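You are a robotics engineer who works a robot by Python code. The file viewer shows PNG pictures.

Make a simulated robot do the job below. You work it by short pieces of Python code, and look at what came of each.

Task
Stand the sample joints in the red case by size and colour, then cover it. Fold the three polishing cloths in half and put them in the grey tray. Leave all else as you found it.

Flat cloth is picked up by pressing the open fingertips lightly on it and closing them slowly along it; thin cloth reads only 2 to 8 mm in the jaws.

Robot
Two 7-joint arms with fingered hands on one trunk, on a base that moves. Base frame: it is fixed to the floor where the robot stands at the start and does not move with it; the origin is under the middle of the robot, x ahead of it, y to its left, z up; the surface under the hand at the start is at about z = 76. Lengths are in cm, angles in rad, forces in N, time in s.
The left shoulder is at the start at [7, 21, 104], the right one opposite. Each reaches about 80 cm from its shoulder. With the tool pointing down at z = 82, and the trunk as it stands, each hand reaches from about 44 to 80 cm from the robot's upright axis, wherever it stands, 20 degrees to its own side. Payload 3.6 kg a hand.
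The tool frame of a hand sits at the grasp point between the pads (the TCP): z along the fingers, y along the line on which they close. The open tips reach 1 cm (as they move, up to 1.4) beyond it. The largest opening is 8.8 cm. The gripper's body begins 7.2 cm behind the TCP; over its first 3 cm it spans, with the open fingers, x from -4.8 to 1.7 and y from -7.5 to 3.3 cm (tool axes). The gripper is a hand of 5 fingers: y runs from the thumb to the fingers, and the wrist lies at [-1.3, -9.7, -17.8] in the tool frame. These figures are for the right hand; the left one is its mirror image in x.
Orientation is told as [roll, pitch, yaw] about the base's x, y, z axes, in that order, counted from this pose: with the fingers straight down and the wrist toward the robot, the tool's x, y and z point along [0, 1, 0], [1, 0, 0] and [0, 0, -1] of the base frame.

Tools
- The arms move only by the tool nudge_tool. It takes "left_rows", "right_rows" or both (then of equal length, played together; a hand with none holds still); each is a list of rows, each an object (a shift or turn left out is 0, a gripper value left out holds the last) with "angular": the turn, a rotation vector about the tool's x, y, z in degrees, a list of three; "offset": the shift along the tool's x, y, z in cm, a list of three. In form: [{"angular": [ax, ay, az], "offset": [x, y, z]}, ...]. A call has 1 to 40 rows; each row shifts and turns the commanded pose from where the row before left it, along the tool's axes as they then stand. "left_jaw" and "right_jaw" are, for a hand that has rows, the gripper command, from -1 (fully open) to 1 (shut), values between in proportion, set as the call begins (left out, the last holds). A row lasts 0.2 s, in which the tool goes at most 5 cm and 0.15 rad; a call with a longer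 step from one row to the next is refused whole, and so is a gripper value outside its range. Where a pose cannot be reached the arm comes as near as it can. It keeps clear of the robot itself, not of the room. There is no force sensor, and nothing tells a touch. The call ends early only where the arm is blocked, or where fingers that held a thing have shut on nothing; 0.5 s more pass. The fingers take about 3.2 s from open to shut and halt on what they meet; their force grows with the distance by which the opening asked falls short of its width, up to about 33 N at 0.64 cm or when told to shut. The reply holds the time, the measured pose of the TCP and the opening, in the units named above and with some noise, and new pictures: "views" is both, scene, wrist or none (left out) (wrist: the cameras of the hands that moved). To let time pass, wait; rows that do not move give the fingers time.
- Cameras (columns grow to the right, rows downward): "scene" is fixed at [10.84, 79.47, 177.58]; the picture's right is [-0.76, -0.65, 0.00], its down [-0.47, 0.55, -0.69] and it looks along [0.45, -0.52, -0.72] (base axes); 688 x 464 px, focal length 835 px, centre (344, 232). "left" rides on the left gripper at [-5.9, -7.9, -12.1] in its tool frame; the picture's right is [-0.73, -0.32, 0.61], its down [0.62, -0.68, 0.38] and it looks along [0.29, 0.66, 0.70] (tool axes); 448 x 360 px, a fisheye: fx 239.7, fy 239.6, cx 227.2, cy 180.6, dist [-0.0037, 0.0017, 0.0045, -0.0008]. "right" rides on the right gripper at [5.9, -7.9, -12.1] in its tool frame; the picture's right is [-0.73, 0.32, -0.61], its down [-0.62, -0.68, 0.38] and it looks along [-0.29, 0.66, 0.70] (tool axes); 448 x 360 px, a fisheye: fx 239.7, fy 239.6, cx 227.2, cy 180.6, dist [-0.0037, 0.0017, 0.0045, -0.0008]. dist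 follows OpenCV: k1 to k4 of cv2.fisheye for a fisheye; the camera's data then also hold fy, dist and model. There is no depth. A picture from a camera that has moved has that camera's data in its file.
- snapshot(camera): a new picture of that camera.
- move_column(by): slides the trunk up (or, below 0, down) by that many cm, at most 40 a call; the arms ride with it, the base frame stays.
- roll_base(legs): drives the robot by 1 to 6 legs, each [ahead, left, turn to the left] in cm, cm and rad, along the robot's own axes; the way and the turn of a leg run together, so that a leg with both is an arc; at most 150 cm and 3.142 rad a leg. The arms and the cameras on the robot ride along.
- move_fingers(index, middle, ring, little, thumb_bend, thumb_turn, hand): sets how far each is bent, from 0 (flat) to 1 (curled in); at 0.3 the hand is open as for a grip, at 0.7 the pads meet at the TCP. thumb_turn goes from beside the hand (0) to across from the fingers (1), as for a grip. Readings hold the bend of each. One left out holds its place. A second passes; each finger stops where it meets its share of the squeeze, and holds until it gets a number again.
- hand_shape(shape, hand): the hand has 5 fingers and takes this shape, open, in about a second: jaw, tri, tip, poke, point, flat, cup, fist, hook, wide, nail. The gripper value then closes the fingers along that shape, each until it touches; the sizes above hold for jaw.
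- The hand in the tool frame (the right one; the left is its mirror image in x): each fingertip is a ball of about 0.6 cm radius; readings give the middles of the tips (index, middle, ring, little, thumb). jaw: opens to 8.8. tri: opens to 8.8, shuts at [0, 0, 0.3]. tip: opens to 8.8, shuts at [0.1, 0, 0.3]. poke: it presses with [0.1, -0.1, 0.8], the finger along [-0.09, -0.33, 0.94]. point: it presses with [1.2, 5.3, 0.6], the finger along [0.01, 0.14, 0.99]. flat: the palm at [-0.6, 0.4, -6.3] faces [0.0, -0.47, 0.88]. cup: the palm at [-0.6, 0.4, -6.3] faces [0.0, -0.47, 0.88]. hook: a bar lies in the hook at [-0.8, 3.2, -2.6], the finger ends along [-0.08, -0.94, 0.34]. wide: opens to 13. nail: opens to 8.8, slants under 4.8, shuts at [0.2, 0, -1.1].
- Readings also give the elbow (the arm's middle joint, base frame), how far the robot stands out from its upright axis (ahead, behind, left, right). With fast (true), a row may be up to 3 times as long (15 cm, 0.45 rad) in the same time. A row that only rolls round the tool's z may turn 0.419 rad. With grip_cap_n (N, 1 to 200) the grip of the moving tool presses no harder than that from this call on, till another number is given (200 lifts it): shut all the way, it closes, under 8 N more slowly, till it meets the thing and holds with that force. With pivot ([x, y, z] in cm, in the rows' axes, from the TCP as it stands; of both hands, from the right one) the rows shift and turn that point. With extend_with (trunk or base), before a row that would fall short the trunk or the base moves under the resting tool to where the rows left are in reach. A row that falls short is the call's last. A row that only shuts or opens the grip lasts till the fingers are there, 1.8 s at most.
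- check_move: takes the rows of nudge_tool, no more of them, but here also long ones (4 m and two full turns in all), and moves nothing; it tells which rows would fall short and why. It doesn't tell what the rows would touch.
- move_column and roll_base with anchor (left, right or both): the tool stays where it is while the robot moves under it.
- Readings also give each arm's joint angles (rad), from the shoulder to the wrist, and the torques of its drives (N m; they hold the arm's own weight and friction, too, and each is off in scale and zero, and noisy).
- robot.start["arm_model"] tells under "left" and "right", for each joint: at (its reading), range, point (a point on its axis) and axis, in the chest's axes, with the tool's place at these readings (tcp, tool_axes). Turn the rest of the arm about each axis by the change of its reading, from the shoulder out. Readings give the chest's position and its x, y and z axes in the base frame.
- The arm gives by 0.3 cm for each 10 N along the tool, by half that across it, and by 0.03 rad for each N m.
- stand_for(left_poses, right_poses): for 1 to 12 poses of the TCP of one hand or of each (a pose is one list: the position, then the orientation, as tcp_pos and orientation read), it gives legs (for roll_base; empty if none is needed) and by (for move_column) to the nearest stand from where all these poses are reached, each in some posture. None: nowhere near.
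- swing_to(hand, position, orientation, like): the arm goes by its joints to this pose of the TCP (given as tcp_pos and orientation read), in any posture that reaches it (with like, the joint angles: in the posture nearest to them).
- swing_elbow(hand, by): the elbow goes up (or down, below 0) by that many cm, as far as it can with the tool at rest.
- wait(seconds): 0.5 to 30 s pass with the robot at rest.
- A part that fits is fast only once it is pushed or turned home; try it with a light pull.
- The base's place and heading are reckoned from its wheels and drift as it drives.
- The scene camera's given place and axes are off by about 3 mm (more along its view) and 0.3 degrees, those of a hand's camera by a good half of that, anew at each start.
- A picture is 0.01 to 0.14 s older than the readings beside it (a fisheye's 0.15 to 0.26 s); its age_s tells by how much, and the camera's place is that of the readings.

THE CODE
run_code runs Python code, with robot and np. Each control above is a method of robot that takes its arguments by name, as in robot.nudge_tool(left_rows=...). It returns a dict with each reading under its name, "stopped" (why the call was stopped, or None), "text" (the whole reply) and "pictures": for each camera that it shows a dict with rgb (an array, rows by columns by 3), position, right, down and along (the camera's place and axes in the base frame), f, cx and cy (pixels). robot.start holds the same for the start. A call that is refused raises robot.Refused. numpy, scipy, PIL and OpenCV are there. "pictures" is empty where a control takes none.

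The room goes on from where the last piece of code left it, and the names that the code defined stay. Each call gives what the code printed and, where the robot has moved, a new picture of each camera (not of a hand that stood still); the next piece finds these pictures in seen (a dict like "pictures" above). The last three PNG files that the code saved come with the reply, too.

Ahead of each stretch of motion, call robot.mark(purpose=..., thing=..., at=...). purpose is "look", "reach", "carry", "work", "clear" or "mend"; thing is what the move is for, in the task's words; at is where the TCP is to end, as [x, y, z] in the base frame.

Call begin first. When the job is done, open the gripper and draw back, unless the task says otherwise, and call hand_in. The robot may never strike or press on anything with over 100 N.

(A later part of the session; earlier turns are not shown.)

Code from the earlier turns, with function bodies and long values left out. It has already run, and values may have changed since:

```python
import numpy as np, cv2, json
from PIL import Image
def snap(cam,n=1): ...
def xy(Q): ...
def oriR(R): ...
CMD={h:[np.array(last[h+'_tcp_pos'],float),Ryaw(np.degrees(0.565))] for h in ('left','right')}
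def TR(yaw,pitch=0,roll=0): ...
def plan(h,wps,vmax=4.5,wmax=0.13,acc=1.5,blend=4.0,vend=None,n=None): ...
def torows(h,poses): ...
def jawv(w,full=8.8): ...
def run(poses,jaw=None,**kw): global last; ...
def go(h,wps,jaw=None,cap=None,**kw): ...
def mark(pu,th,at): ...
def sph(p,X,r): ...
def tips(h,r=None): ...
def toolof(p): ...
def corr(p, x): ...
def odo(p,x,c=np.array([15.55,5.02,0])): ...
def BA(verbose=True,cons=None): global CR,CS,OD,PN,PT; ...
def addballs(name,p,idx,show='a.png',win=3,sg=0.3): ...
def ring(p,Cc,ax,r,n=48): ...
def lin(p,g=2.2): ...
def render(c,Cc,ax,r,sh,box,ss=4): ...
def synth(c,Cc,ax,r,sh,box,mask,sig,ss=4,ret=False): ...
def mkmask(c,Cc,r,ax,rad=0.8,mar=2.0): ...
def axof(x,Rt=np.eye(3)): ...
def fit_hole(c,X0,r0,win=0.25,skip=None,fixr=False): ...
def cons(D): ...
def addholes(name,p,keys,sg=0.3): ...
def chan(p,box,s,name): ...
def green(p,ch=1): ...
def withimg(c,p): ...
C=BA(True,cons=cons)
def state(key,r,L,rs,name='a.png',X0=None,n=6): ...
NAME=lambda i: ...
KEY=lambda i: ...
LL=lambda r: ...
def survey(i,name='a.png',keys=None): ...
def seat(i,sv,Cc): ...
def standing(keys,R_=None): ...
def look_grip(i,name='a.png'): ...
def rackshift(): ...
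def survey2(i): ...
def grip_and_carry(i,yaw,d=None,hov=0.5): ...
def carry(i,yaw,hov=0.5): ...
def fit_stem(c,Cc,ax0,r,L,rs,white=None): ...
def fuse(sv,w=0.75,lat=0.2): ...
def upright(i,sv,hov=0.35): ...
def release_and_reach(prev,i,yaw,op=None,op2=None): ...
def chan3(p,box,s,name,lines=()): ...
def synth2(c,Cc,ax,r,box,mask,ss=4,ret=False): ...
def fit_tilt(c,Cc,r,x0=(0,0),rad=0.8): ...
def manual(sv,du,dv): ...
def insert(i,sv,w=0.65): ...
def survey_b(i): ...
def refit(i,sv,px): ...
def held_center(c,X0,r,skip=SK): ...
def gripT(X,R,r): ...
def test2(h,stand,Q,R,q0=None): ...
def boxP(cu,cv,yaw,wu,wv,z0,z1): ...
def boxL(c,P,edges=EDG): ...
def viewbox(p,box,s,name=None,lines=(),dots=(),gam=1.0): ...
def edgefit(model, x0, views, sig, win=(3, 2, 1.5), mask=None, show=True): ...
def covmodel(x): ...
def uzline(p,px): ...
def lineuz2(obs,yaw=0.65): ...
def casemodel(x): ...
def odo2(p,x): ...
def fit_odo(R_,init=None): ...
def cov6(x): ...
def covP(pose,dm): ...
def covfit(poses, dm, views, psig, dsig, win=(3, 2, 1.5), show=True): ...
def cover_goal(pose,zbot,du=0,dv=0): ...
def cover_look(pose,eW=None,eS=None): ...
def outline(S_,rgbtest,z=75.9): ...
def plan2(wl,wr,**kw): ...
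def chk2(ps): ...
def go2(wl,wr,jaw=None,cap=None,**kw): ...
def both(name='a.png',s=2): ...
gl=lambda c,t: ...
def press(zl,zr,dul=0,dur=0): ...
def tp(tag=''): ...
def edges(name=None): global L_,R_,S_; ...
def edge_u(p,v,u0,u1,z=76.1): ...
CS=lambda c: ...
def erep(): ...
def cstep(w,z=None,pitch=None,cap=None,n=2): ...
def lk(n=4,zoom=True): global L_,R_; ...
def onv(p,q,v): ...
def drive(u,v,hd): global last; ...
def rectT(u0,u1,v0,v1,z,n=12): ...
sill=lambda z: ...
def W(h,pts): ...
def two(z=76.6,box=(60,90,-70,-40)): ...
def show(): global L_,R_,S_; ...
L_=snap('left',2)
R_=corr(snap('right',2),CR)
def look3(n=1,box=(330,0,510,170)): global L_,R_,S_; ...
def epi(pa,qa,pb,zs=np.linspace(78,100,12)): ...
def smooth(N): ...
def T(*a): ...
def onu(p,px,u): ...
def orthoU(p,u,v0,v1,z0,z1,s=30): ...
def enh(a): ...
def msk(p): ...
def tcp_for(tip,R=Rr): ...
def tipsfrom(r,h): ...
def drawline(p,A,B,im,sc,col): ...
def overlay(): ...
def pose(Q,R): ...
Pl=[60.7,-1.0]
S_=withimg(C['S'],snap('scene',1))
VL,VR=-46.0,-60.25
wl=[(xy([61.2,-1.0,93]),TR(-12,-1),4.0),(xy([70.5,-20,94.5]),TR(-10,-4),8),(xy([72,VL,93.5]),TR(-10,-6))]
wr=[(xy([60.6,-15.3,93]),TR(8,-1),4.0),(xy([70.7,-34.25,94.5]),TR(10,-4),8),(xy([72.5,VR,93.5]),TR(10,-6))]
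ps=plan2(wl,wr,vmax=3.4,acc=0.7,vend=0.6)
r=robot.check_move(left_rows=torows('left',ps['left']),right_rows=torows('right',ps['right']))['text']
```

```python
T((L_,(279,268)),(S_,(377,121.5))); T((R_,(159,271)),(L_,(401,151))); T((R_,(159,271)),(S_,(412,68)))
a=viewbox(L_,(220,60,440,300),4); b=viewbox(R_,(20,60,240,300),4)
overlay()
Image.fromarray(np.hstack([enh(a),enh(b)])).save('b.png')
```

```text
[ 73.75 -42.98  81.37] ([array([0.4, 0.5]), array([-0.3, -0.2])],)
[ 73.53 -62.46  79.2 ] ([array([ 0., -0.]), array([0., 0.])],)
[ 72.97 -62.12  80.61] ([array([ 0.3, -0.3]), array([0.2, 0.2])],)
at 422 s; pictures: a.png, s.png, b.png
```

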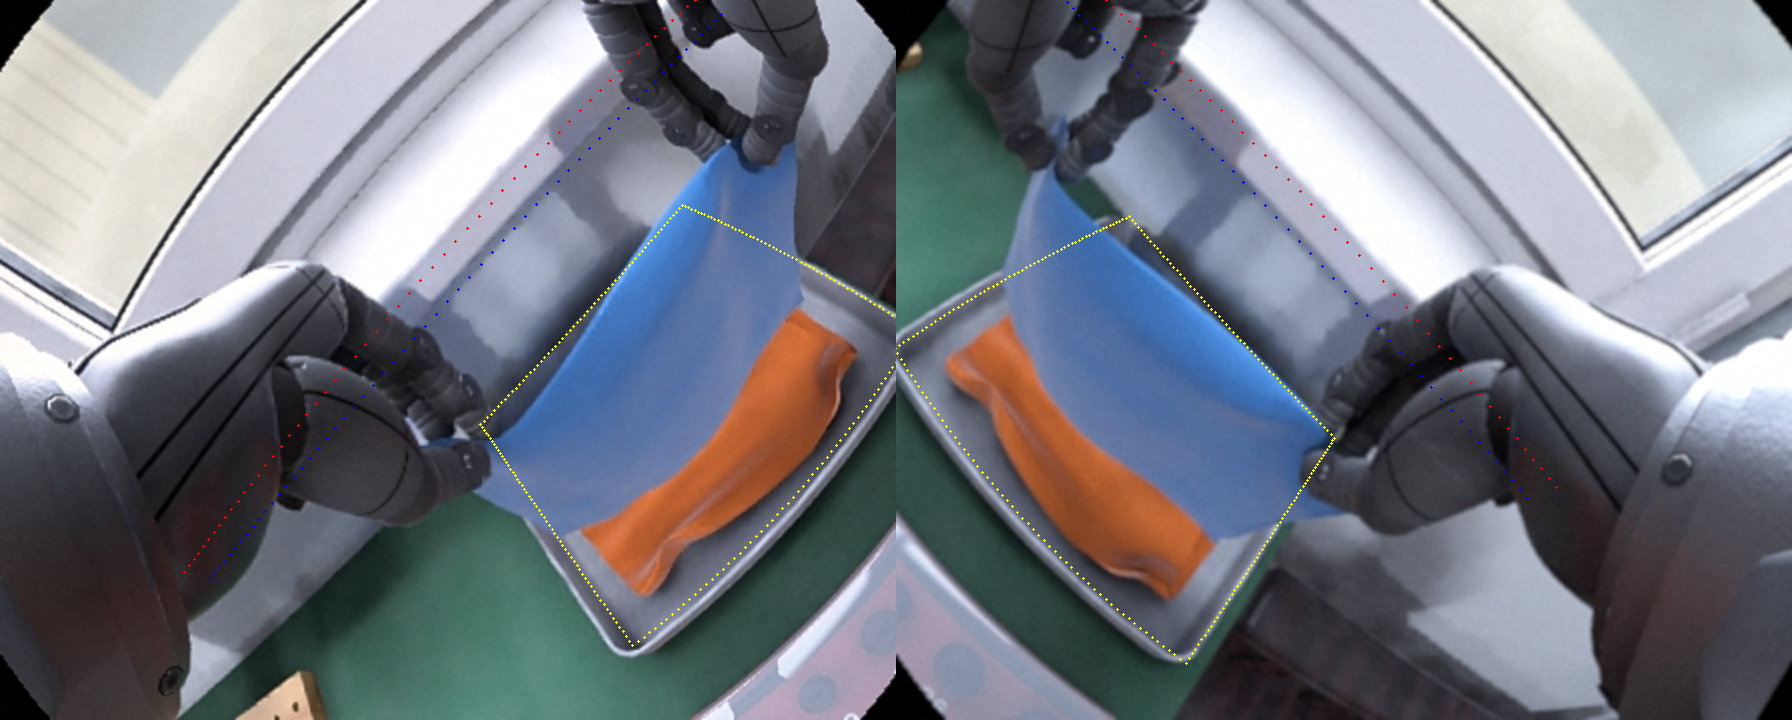

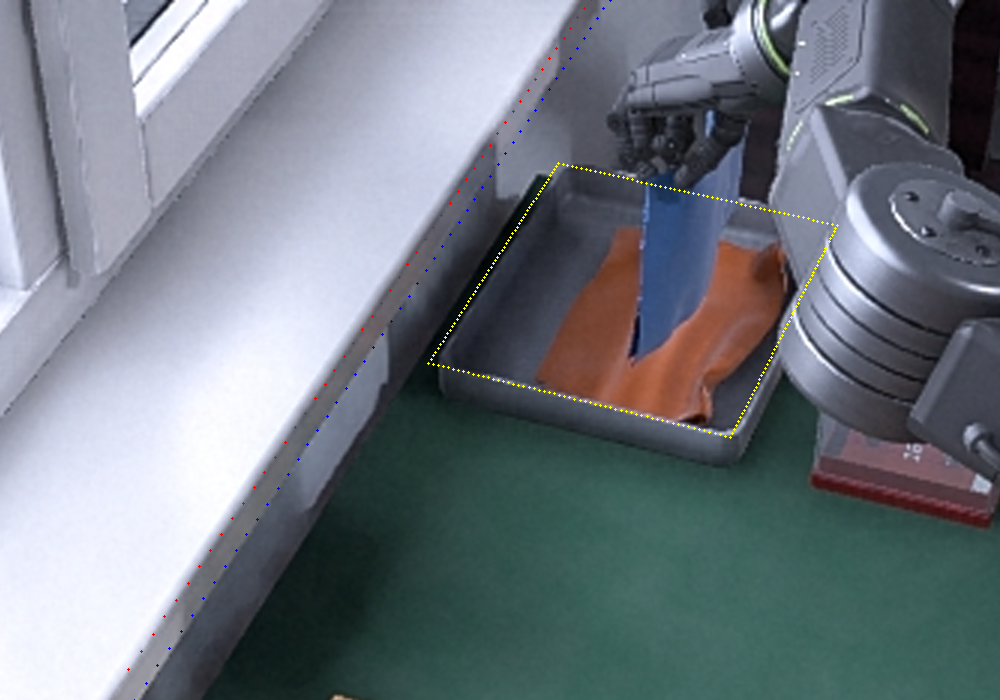

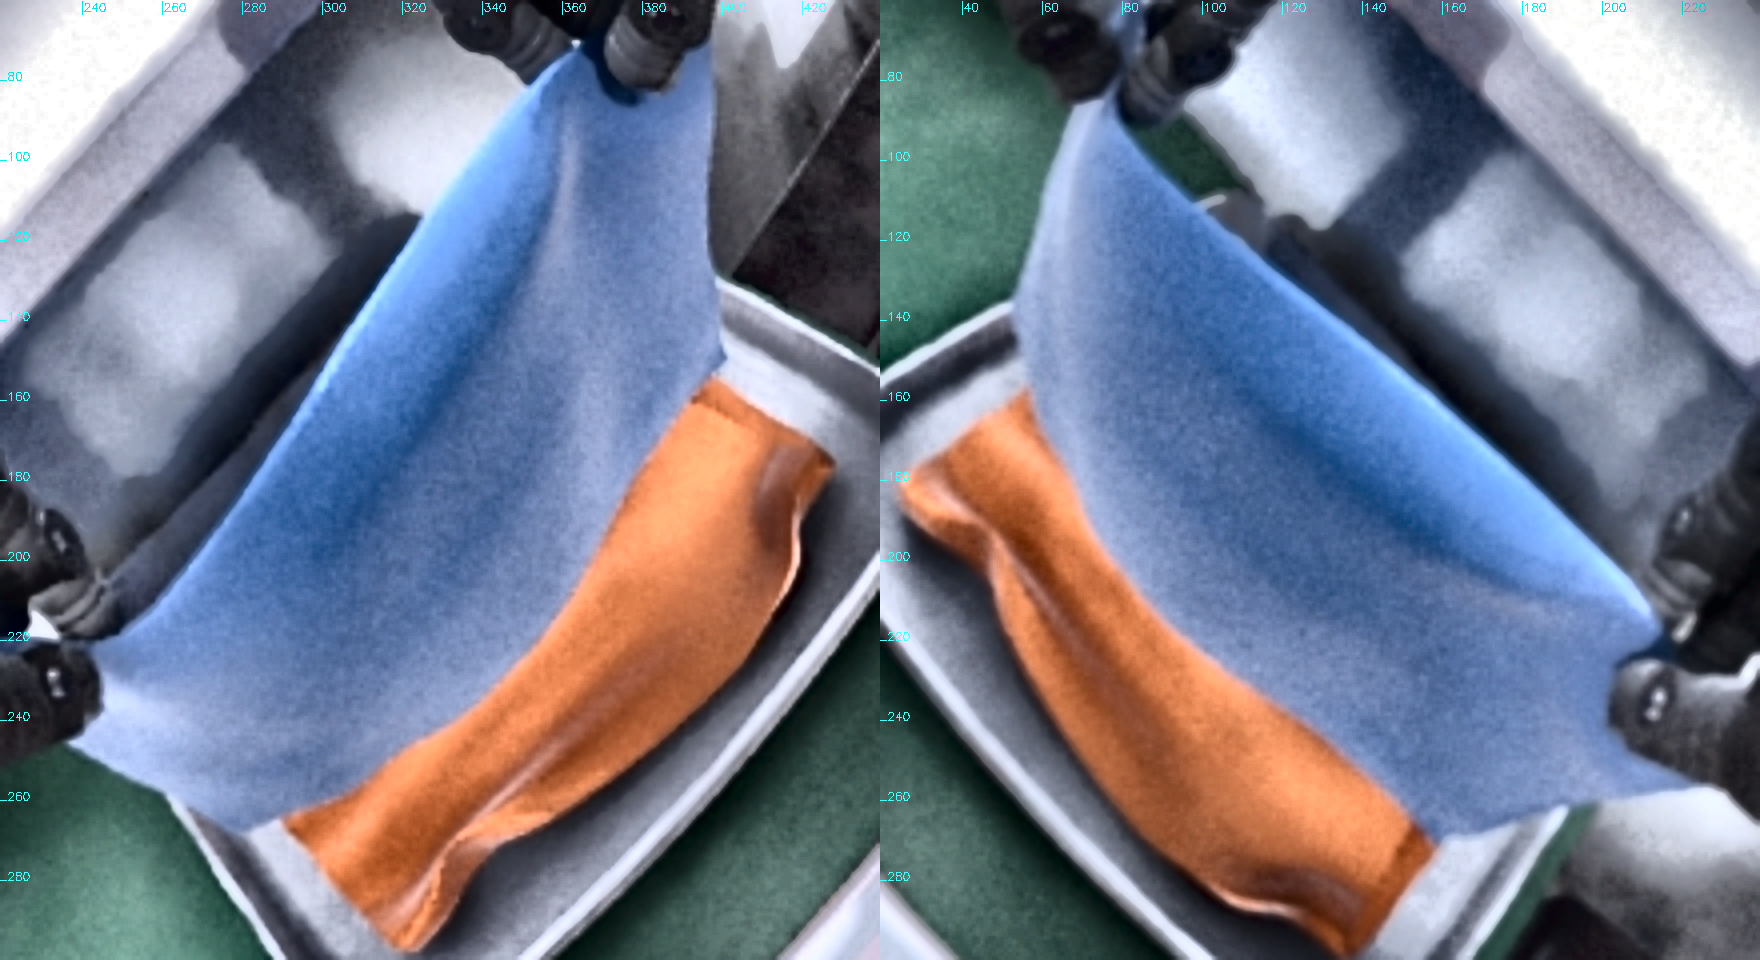

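```python
VL,VR=-46.55,-60.8
l1=[(78.5,92.8,-20,3),(81.0,90.6,-25,1)]
ps=plan2(W('left',l1),W('right',[(78.9,93.0,-20,3),(81.5,91.0,-25,1)]),vmax=2.0,acc=0.6,vend=0.4)
r=robot.check_move(left_rows=torows('left',ps['left']),right_rows=torows('right',ps['right']))['text']; print(r[:200])
if r.startswith('every row'):
    mark('carry','blue polishing cloth',xy([72,VL,79]))
    run(ps); look3(1,box=(290,0,470,170))
```

```text
every row is in reach
left fingertips at the last pose, as now bent (base frame): [[92.9, -16.8, 90.5], [93.5, -15.1, 91.1], [89.0, -14.5, 95.4], [88.7, -13.6, 95.8], [91.8, -16.1, 90.4]]
right finger
left t 427.6 stop None uv [ 80.98 -46.66  90.63] err [-0.02 -0.11  0.03] rot err [-0.    0.02  0.03] w 0.73 chest z 103.9
   tips [[-0.79, 0.61, 0.45], [0.76, 1.74, 0.17], [2.11, -0.44, -5.51], [3.1, -0.39, -5.92], [0.13, -0.35, 0.1]] q [1.627, -0.112, -1.693, 1.131, -2.534, 1.075, -1.737] tau [14.9, 1.17, 4.49, -0.98, -0.58, -0.04, 0.05]
right t 427.6 stop None uv [ 81.51 -60.9   91.05] err [ 0.01 -0.1   0.05] rot err [-0.1  -0.04 -0.14] w 0.56 chest z 103.9
   tips [[0.71, 0.72, 0.24], [-0.73, 0.11, 0.35], [-2.04, -0.36, -5.48], [-3.13, -0.4, -6.07], [0.1, -0.95, 0.1]] q [1.861, 1.063, -1.983, 1.651, -2.232, 0.48, -2.231] tau [8.99, -3.41, 7.6, -1.51, -0.24, -0.46, -0.02]
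at 428 s; pictures: scene, right, left, a.png, s.png
```

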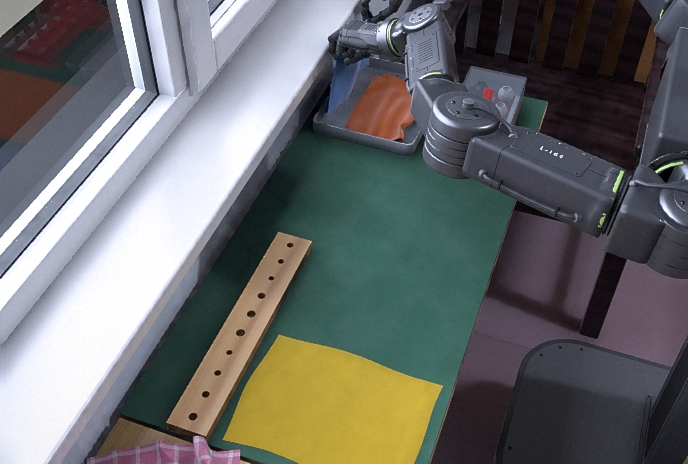

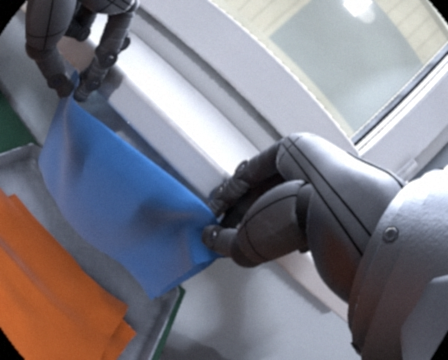

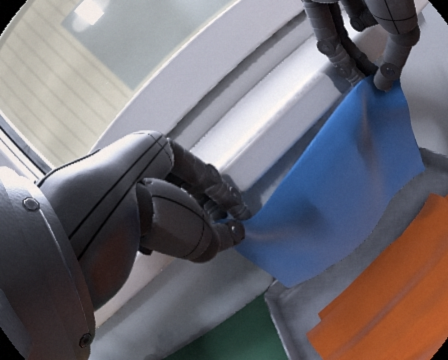

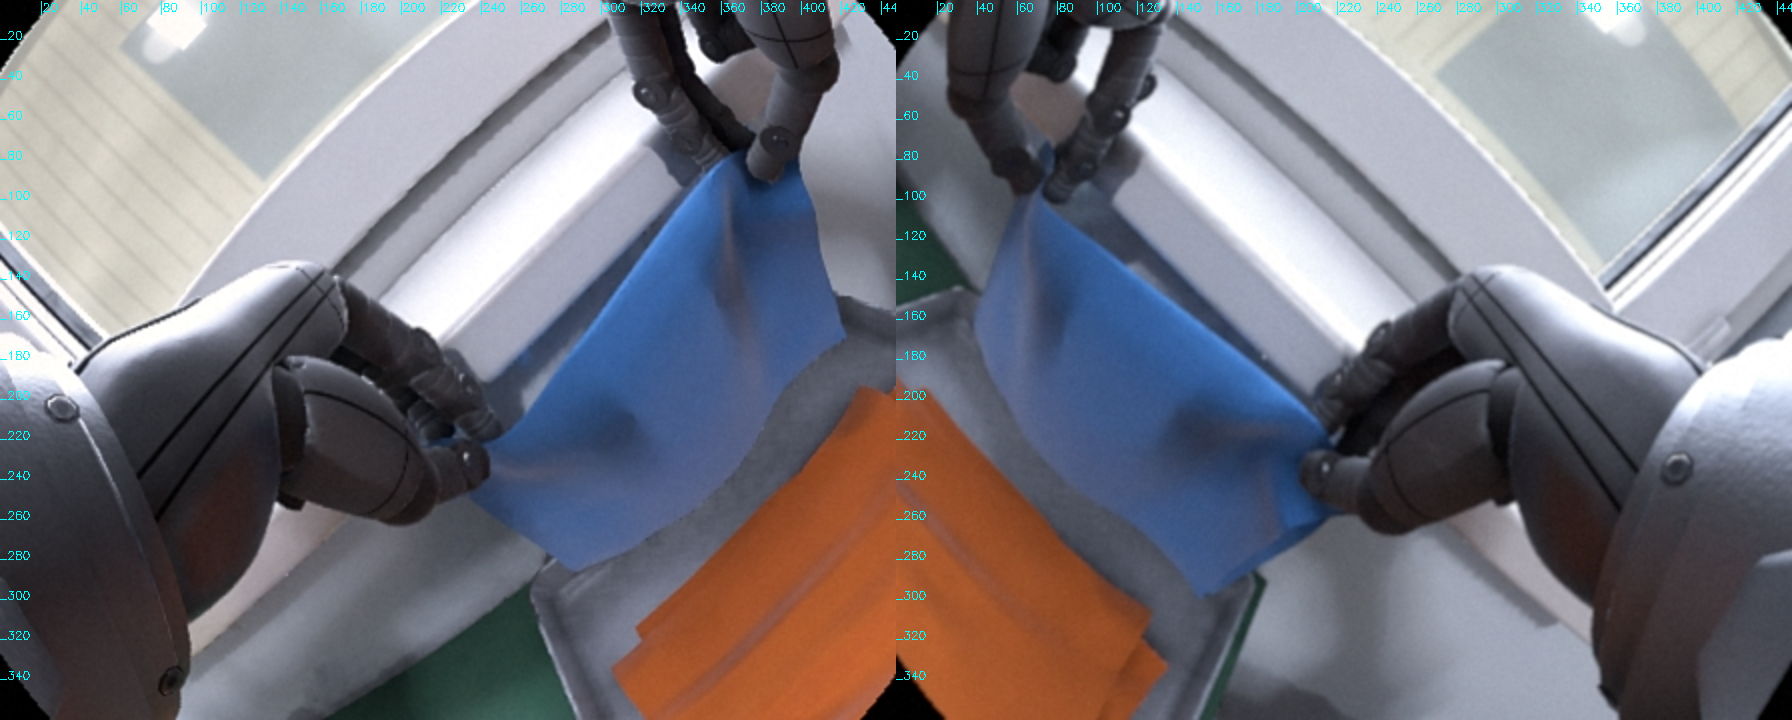

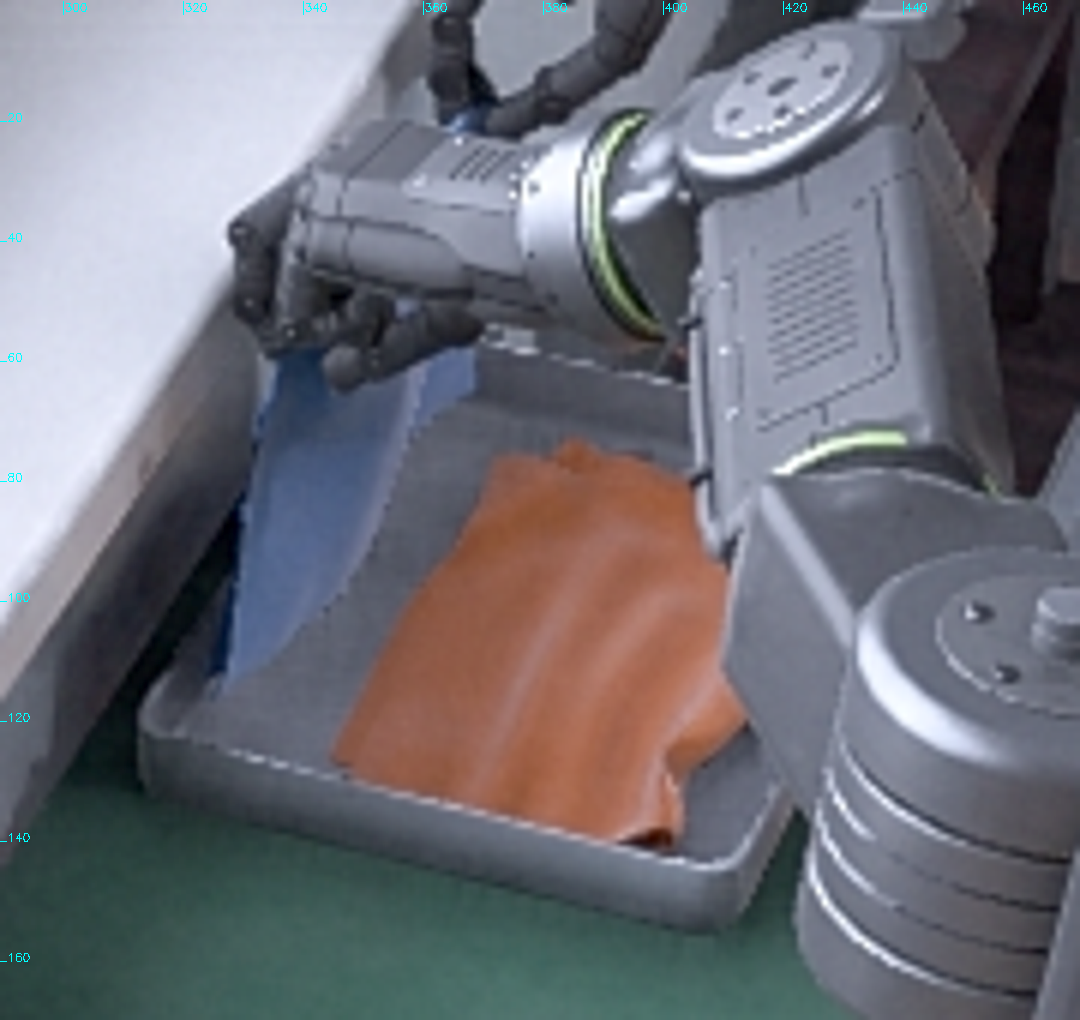

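```python
T((L_,(287,288)),(S_,(325.5,117))); T((R_,(151,300)),(S_,(368,67)))
wl=W('left',[(80.0,88.5,-25,1.2),(77.2,85.3,-22,2),(73.6,81.4,-18,1)])
wr=W('right',[(80.6,88.7,-25,1.2),(77.5,85.3,-22,2),(73.6,81.4,-18,1)])
run(plan2(wl,wr,vmax=1.4,acc=0.4,vend=0.6)); look3(1,box=(290,0,470,170)); two(76.8,(62,90,-68,-40))
```

```text
[ 84.23 -43.81  78.8 ] ([array([0.3, 0.6]), array([-0.2, -0.3])],)
[ 82.66 -63.01  78.02] ([array([-1.3,  1.1]), array([-0.6, -0.7])],)
left t 430.8 stop None uv [ 73.6  -46.66  81.39] err [ 0.   -0.11 -0.01] rot err [-0.12 -0.25  0.03] w 0.73 chest z 103.91
   tips [[-0.79, 0.61, 0.45], [0.76, 1.74, 0.17], [2.11, -0.44, -5.51], [3.1, -0.39, -5.92], [0.13, -0.35, 0.1]] q [1.459, -0.065, -1.712, 1.367, -2.635, 1.236, -1.611] tau [13.8, -0.98, 5.22, -0.3, -0.56, -0.11, 0.0]
right t 430.8 stop None uv [ 73.6  -60.87  81.38] err [-0.   -0.07 -0.02] rot err [ 0.15 -0.04  0.06] w 0.56 chest z 103.91
   tips [[0.71, 0.72, 0.24], [-0.73, 0.11, 0.35], [-2.04, -0.36, -5.48], [-3.13, -0.4, -6.07], [0.1, -0.95, 0.1]] q [1.67, 1.22, -1.963, 1.89, -2.498, 0.545, -2.054] tau [7.18, -1.62, 6.71, -0.65, -0.21, -0.53, -0.06]
at 431 s; pictures: scene, right, left, a.png, s.png, c.png
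```

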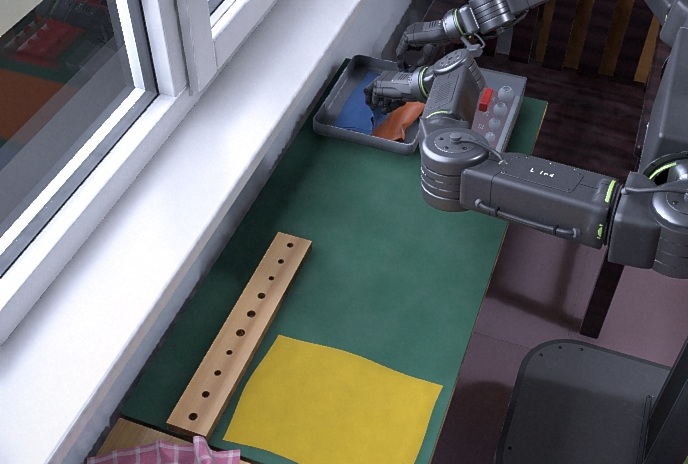

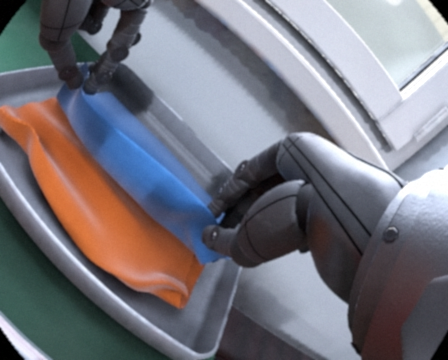

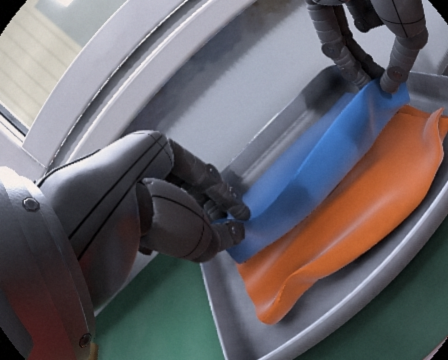

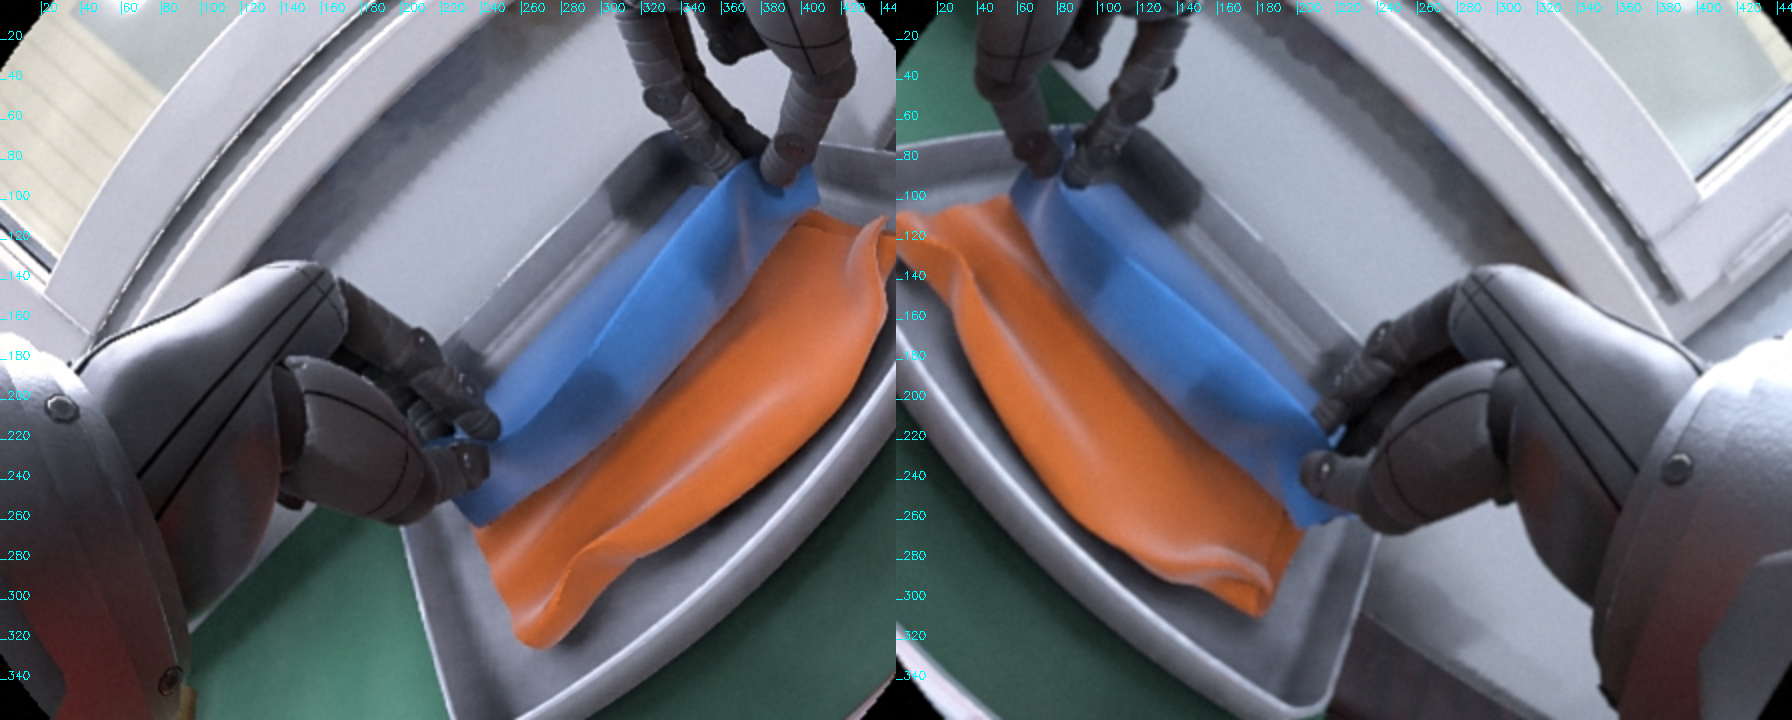

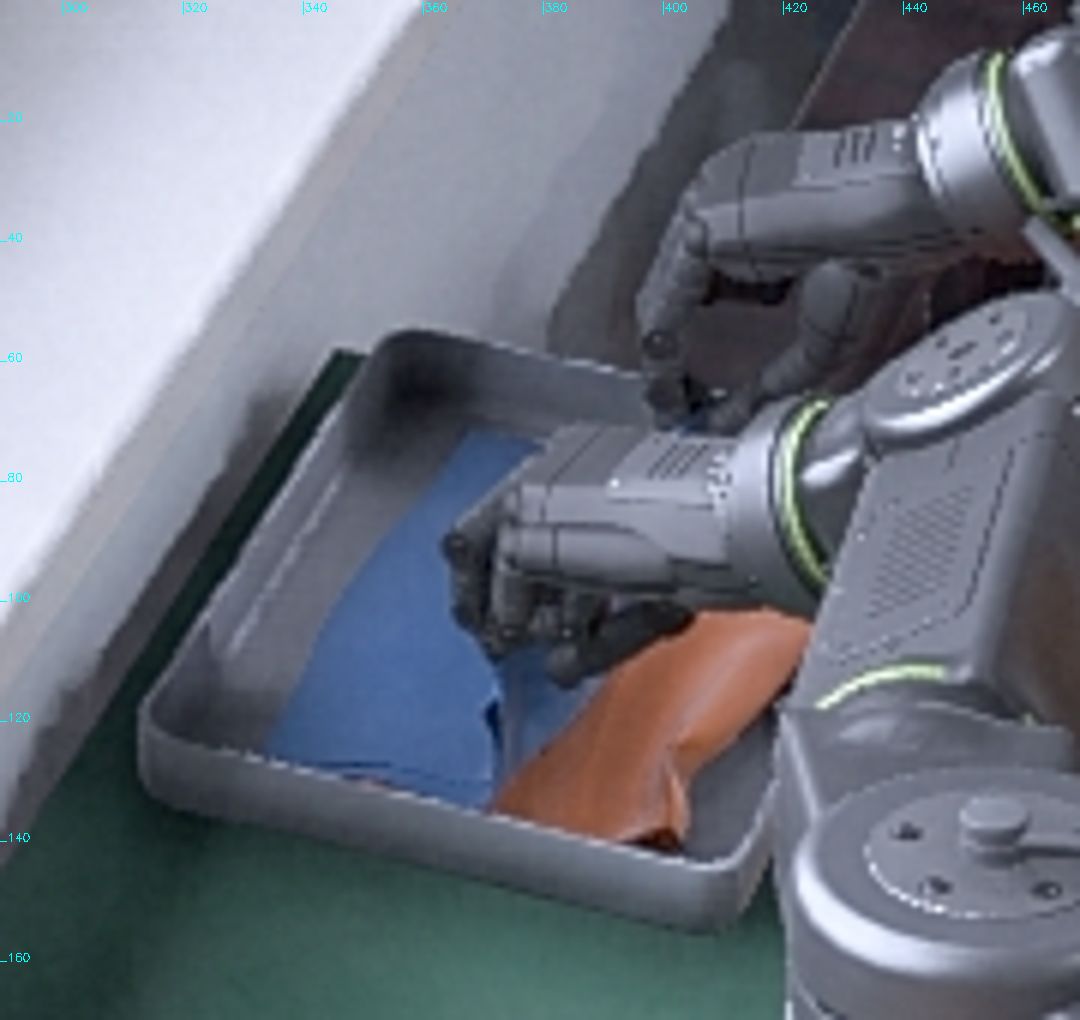

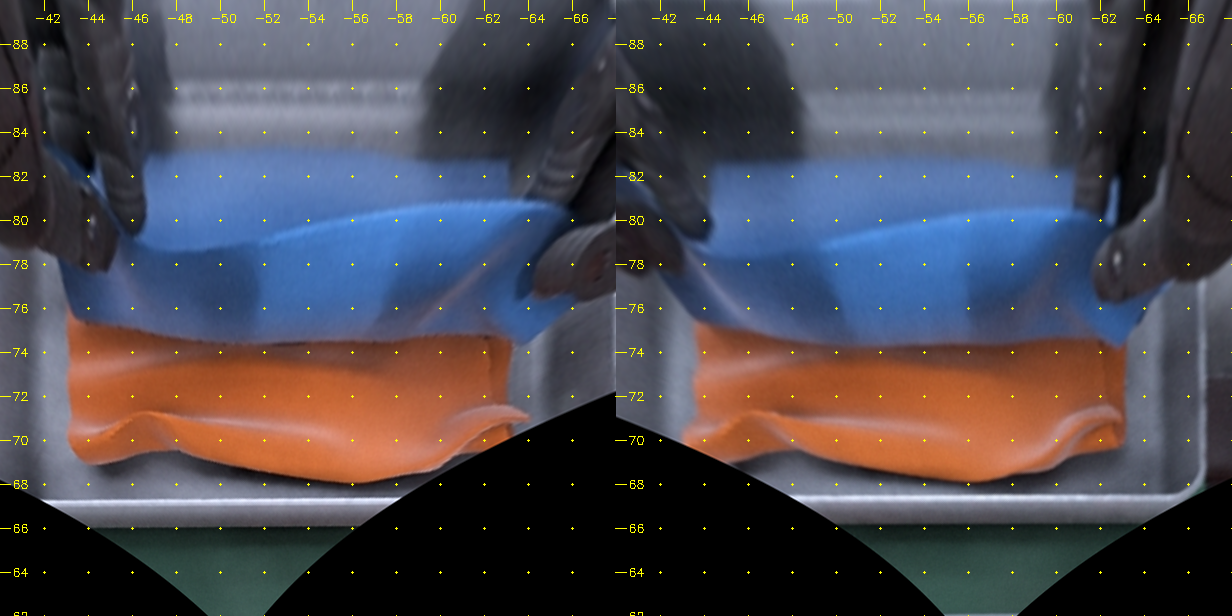

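```python
lay=[(71.4,79.1,-18,1)]
run(plan2(W('left',lay),W('right',[(71.2,79.2,-18,1)]),vmax=1.0,acc=0.5))
mark('clear','blue polishing cloth',xy([66,VL,87]))
lay=[(70.8,79.7,-14,0.5),(69.0,81.3,-8,1.5),(66.5,87,-2,1)]
ps=plan2(W('left',lay),W('right',lay),vmax=1.8,acc=0.35,vend=1.0)
ps={h:[tuple(CMD[h])]*4+ps[h] for h in ps}
run(ps,jawv(3.4)); look3(2,box=(290,0,470,170)); two(77.0,(62,90,-68,-40))
```

```text
left t 432.3 stop None uv [ 71.37 -46.63  79.06] err [-0.03 -0.08 -0.04] rot err [-0.14 -0.13  0.15] w 0.73 chest z 103.91
   tips [[-0.79, 0.61, 0.45], [0.76, 1.74, 0.17], [2.11, -0.44, -5.51], [3.1, -0.39, -5.92], [0.13, -0.35, 0.1]] q [1.422, -0.058, -1.751, 1.435, -2.688, 1.274, -1.539] tau [13.36, -1.07, 5.03, -0.2, -0.5, 0.0, 0.04]
right t 432.3 stop None uv [ 71.16 -60.87  79.19] err [-0.04 -0.07 -0.01] rot err [ 0.15 -0.04  0.12] w 0.56 chest z 103.91
   tips [[0.71, 0.72, 0.24], [-0.73, 0.11, 0.35], [-2.04, -0.36, -5.48], [-3.13, -0.4, -6.07], [0.1, -0.95, 0.1]] q [1.588, 1.274, -1.943, 1.963, -2.641, 0.552, -1.96] tau [6.54, -0.21, 6.73, 0.16, -0.33, -0.33, 0.04]
left t 436.2 stop None uv [ 66.45 -46.67  86.95] err [-0.05 -0.12 -0.05] rot err [ 0.26 -0.14 -0.31] w 3.33 chest z 103.88
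   tips [[-0.77, 2.3, 0.24], [0.82, 2.33, 0.34], [2.11, -0.57, -4.6], [3.01, -0.64, -5.23], [-0.01, -2.36, 0.3]] q [1.707, -0.065, -1.696, 1.496, -2.114, 1.344, -1.656] tau [13.61, 0.5, 5.16, -1.53, -0.49, -0.07, 0.07]
right t 436.2 stop None uv [ 66.53 -60.88  86.93] err [ 0.03 -0.08 -0.07] rot err [ 0.06 -0.1  -0.09] w 3.53 chest z 103.88
   tips [[0.73, 2.26, 0.3], [-0.68, 2.33, 0.27], [-2.04, -0.59, -4.72], [-3.12, -0.68, -5.18], [0.0, -2.39, 0.27]] q [1.988, 1.306, -2.025, 2.053, -1.929, 0.918, -2.428] tau [6.65, -6.34, 6.91, -1.8, -0.16, -0.41, -0.09]
at 436 s; pictures: scene, right, left, a.png, s.png, c.png
```

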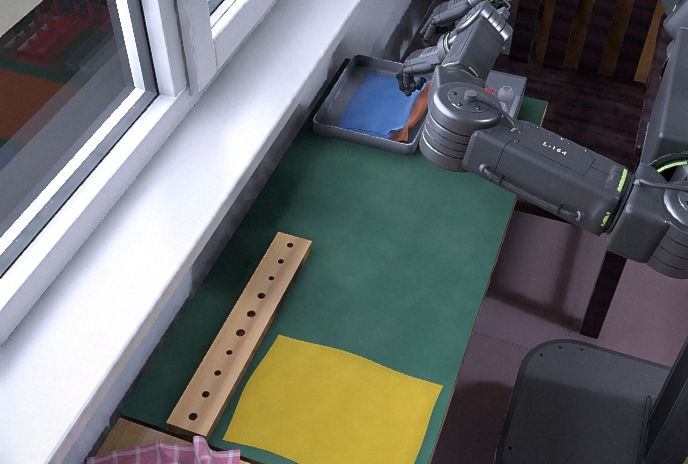

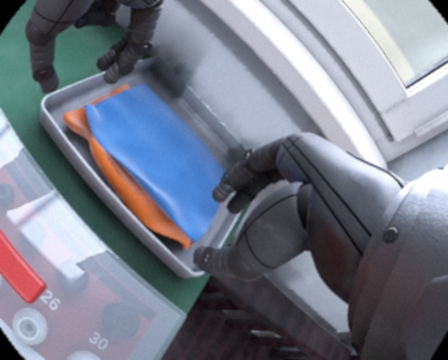

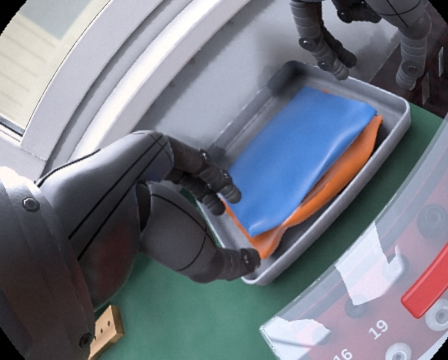

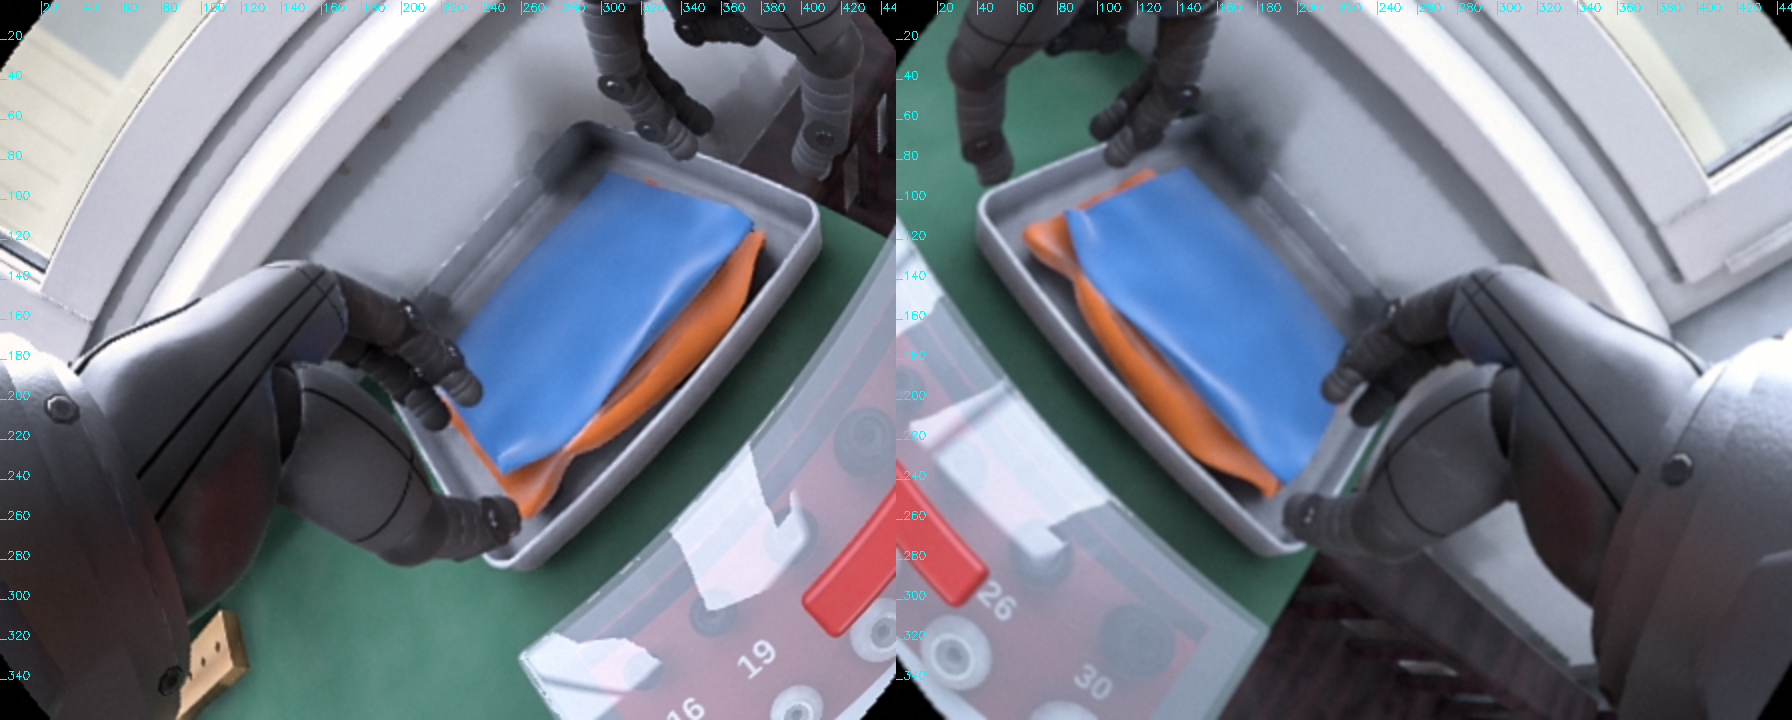

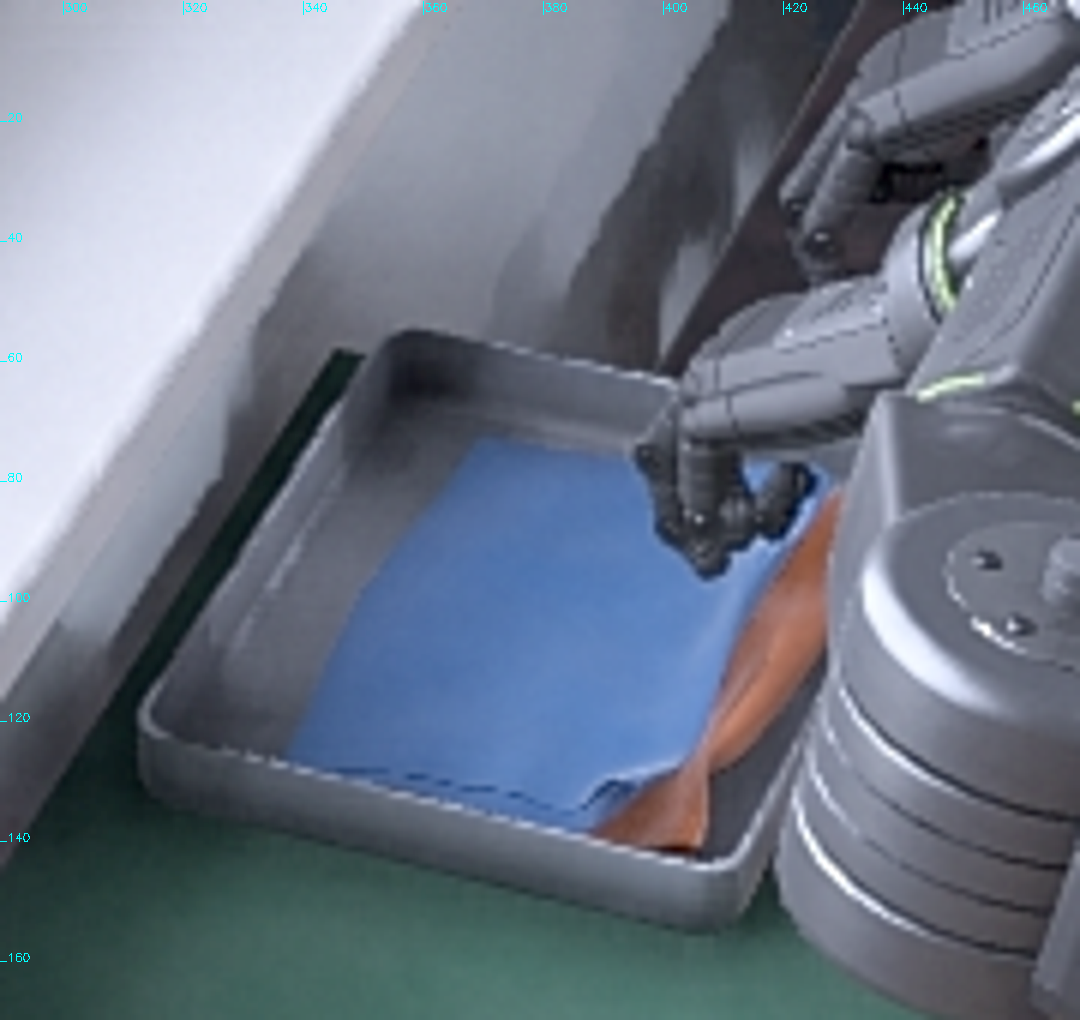

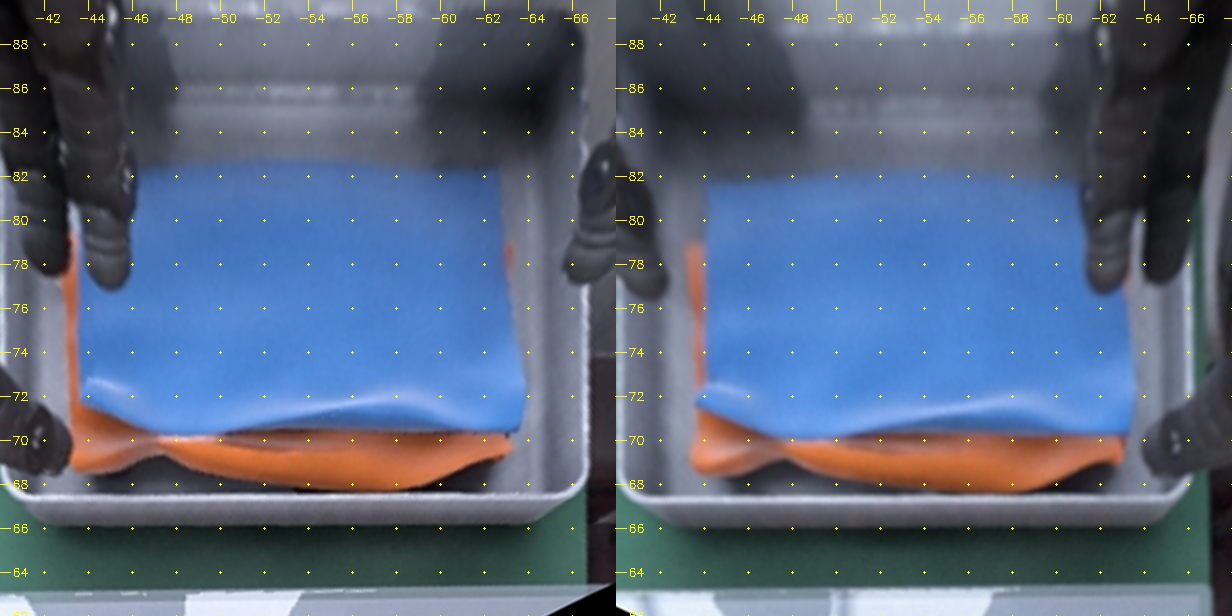

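```python
YL=np.array([60.05,20.2]); YR=np.array([60.0,5.7])
mark('reach','yellow polishing cloth',xy([*YL,77]))
drive(15.6,-6.5,20)
wl=[(xy([61.5,12,86]),TR(-10,0),6),(xy([*YL,82.5]),TR(-10,-0.5))]
wr=[(xy([61.5,-2.5,86]),TR(10,0),6),(xy([*YR,82.5]),TR(10,-0.5))]
ps=plan2(wl,wr,vmax=4.4,acc=1.3,vend=0.9)
print(len(ps['left']),[round(float(np.linalg.norm(a[0]-b[0])),1) for a,b in zip(ps['left'],ps['right'])])
r=robot.check_move(left_rows=torows('left',ps['left']),right_rows=torows('right',ps['right']))['text']; print(r[:300])
if r.startswith('every row'):
    run(ps,jawv(5.9)); lk(4,zoom=False); two(76.05,(44,78,-1,27)); tp('hover yellow')
```

```text
leg [ 0.15 24.58 -0.01]
left t 438.4 stop None uv [ 66.49 -22.67  86.98] err [0. 0. 0.] rot err [0. 0. 0.] w 3.33 chest z 103.89
   tips [[-0.77, 2.3, 0.24], [0.82, 2.33, 0.34], [2.11, -0.57, -4.6], [3.01, -0.64, -5.23], [-0.01, -2.36, 0.3]] q [1.707, -0.065, -1.696, 1.496, -2.114, 1.344, -1.656] tau [13.52, 0.56, 5.34, -1.38, -0.46, -0.04, -0.01]
right t 438.4 stop None uv [ 66.37 -36.85  87.  ] err [0. 0. 0.] rot err [0. 0. 0.] w 3.53 chest z 103.89
   tips [[0.73, 2.26, 0.3], [-0.68, 2.33, 0.27], [-2.04, -0.59, -4.72], [-3.12, -0.68, -5.18], [0.0, -2.39, 0.27]] q [1.988, 1.306, -2.023, 2.056, -1.93, 0.92, -2.426] tau [6.37, -4.77, 6.89, -1.49, -0.2, -0.61, -0.01]
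stand [15.83 -6.51  0.  ] 19.7670439320134 None
14 [14.2, 14.2, 14.2, 14.3, 14.3, 14.3, 14.3, 14.4, 14.4, 14.4, 14.5, 14.5, 14.5, 14.5]
every row is in reach
left fingertips at the last pose, as now bent (base frame): [[52.0, 39.1, 82.2], [51.7, 40.7, 82.2], [48.6, 41.4, 87.1], [48.3, 42.3, 87.7], [47.3, 39.1, 82.1]]
right fingertips at the last pose, as now bent (base frame): [[56.1, 27.6, 82.1], [56.8, 26.3, 82.1], [55.0, 23.6, 87
left t 442.4 stop None uv [60.12 20.16 82.47] err [ 0.07 -0.04 -0.03] rot err [-0.22 -0.05 -0.2 ] w 5.88 chest z 103.89
   tips [[-0.85, 3.48, 0.3], [0.78, 3.49, 0.37], [2.11, -0.57, -4.6], [3.01, -0.64, -5.23], [0.04, -3.53, 0.24]] q [1.859, 1.396, -2.018, 2.318, -2.169, 0.972, -2.194] tau [6.69, -1.76, 4.85, -0.13, -0.32, -0.33, 0.03]
right t 442.4 stop None uv [60.06  5.61 82.4 ] err [ 0.06 -0.09 -0.1 ] rot err [-0.11  0.18  0.02] w 5.63 chest z 103.89
   tips [[0.84, 3.51, 0.24], [-0.73, 3.49, 0.28], [-2.04, -0.59, -4.72], [-3.12, -0.68, -5.18], [0.04, -3.56, 0.2]] q [1.848, -0.014, -1.929, 1.824, -2.072, 1.244, -1.318] tau [9.07, 1.4, 5.36, -2.39, -0.57, 0.08, -0.04]
left w 5.88 bend [0.43, 0.44, 0.95, 0.97, 0.44, 0.99] | idx [63.4  18.71 82.2 ] mid [63.7  20.31 82.13] th [56.66 20.83 82.2 ] | tool z [0.3  0.37 0.24] y [ 3.48  3.49 -3.53]
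right w 5.63 bend [0.44, 0.43, 0.95, 0.96, 0.45, 0.99] | idx [63.37  7.04 82.18] mid [63.62  5.5  82.14] th [56.55  5.03 82.18] | tool z [0.24 0.28 0.2 ] y [ 3.51  3.49 -3.56]
at 442 s; pictures: scene, right, left, a.png, c.png
```

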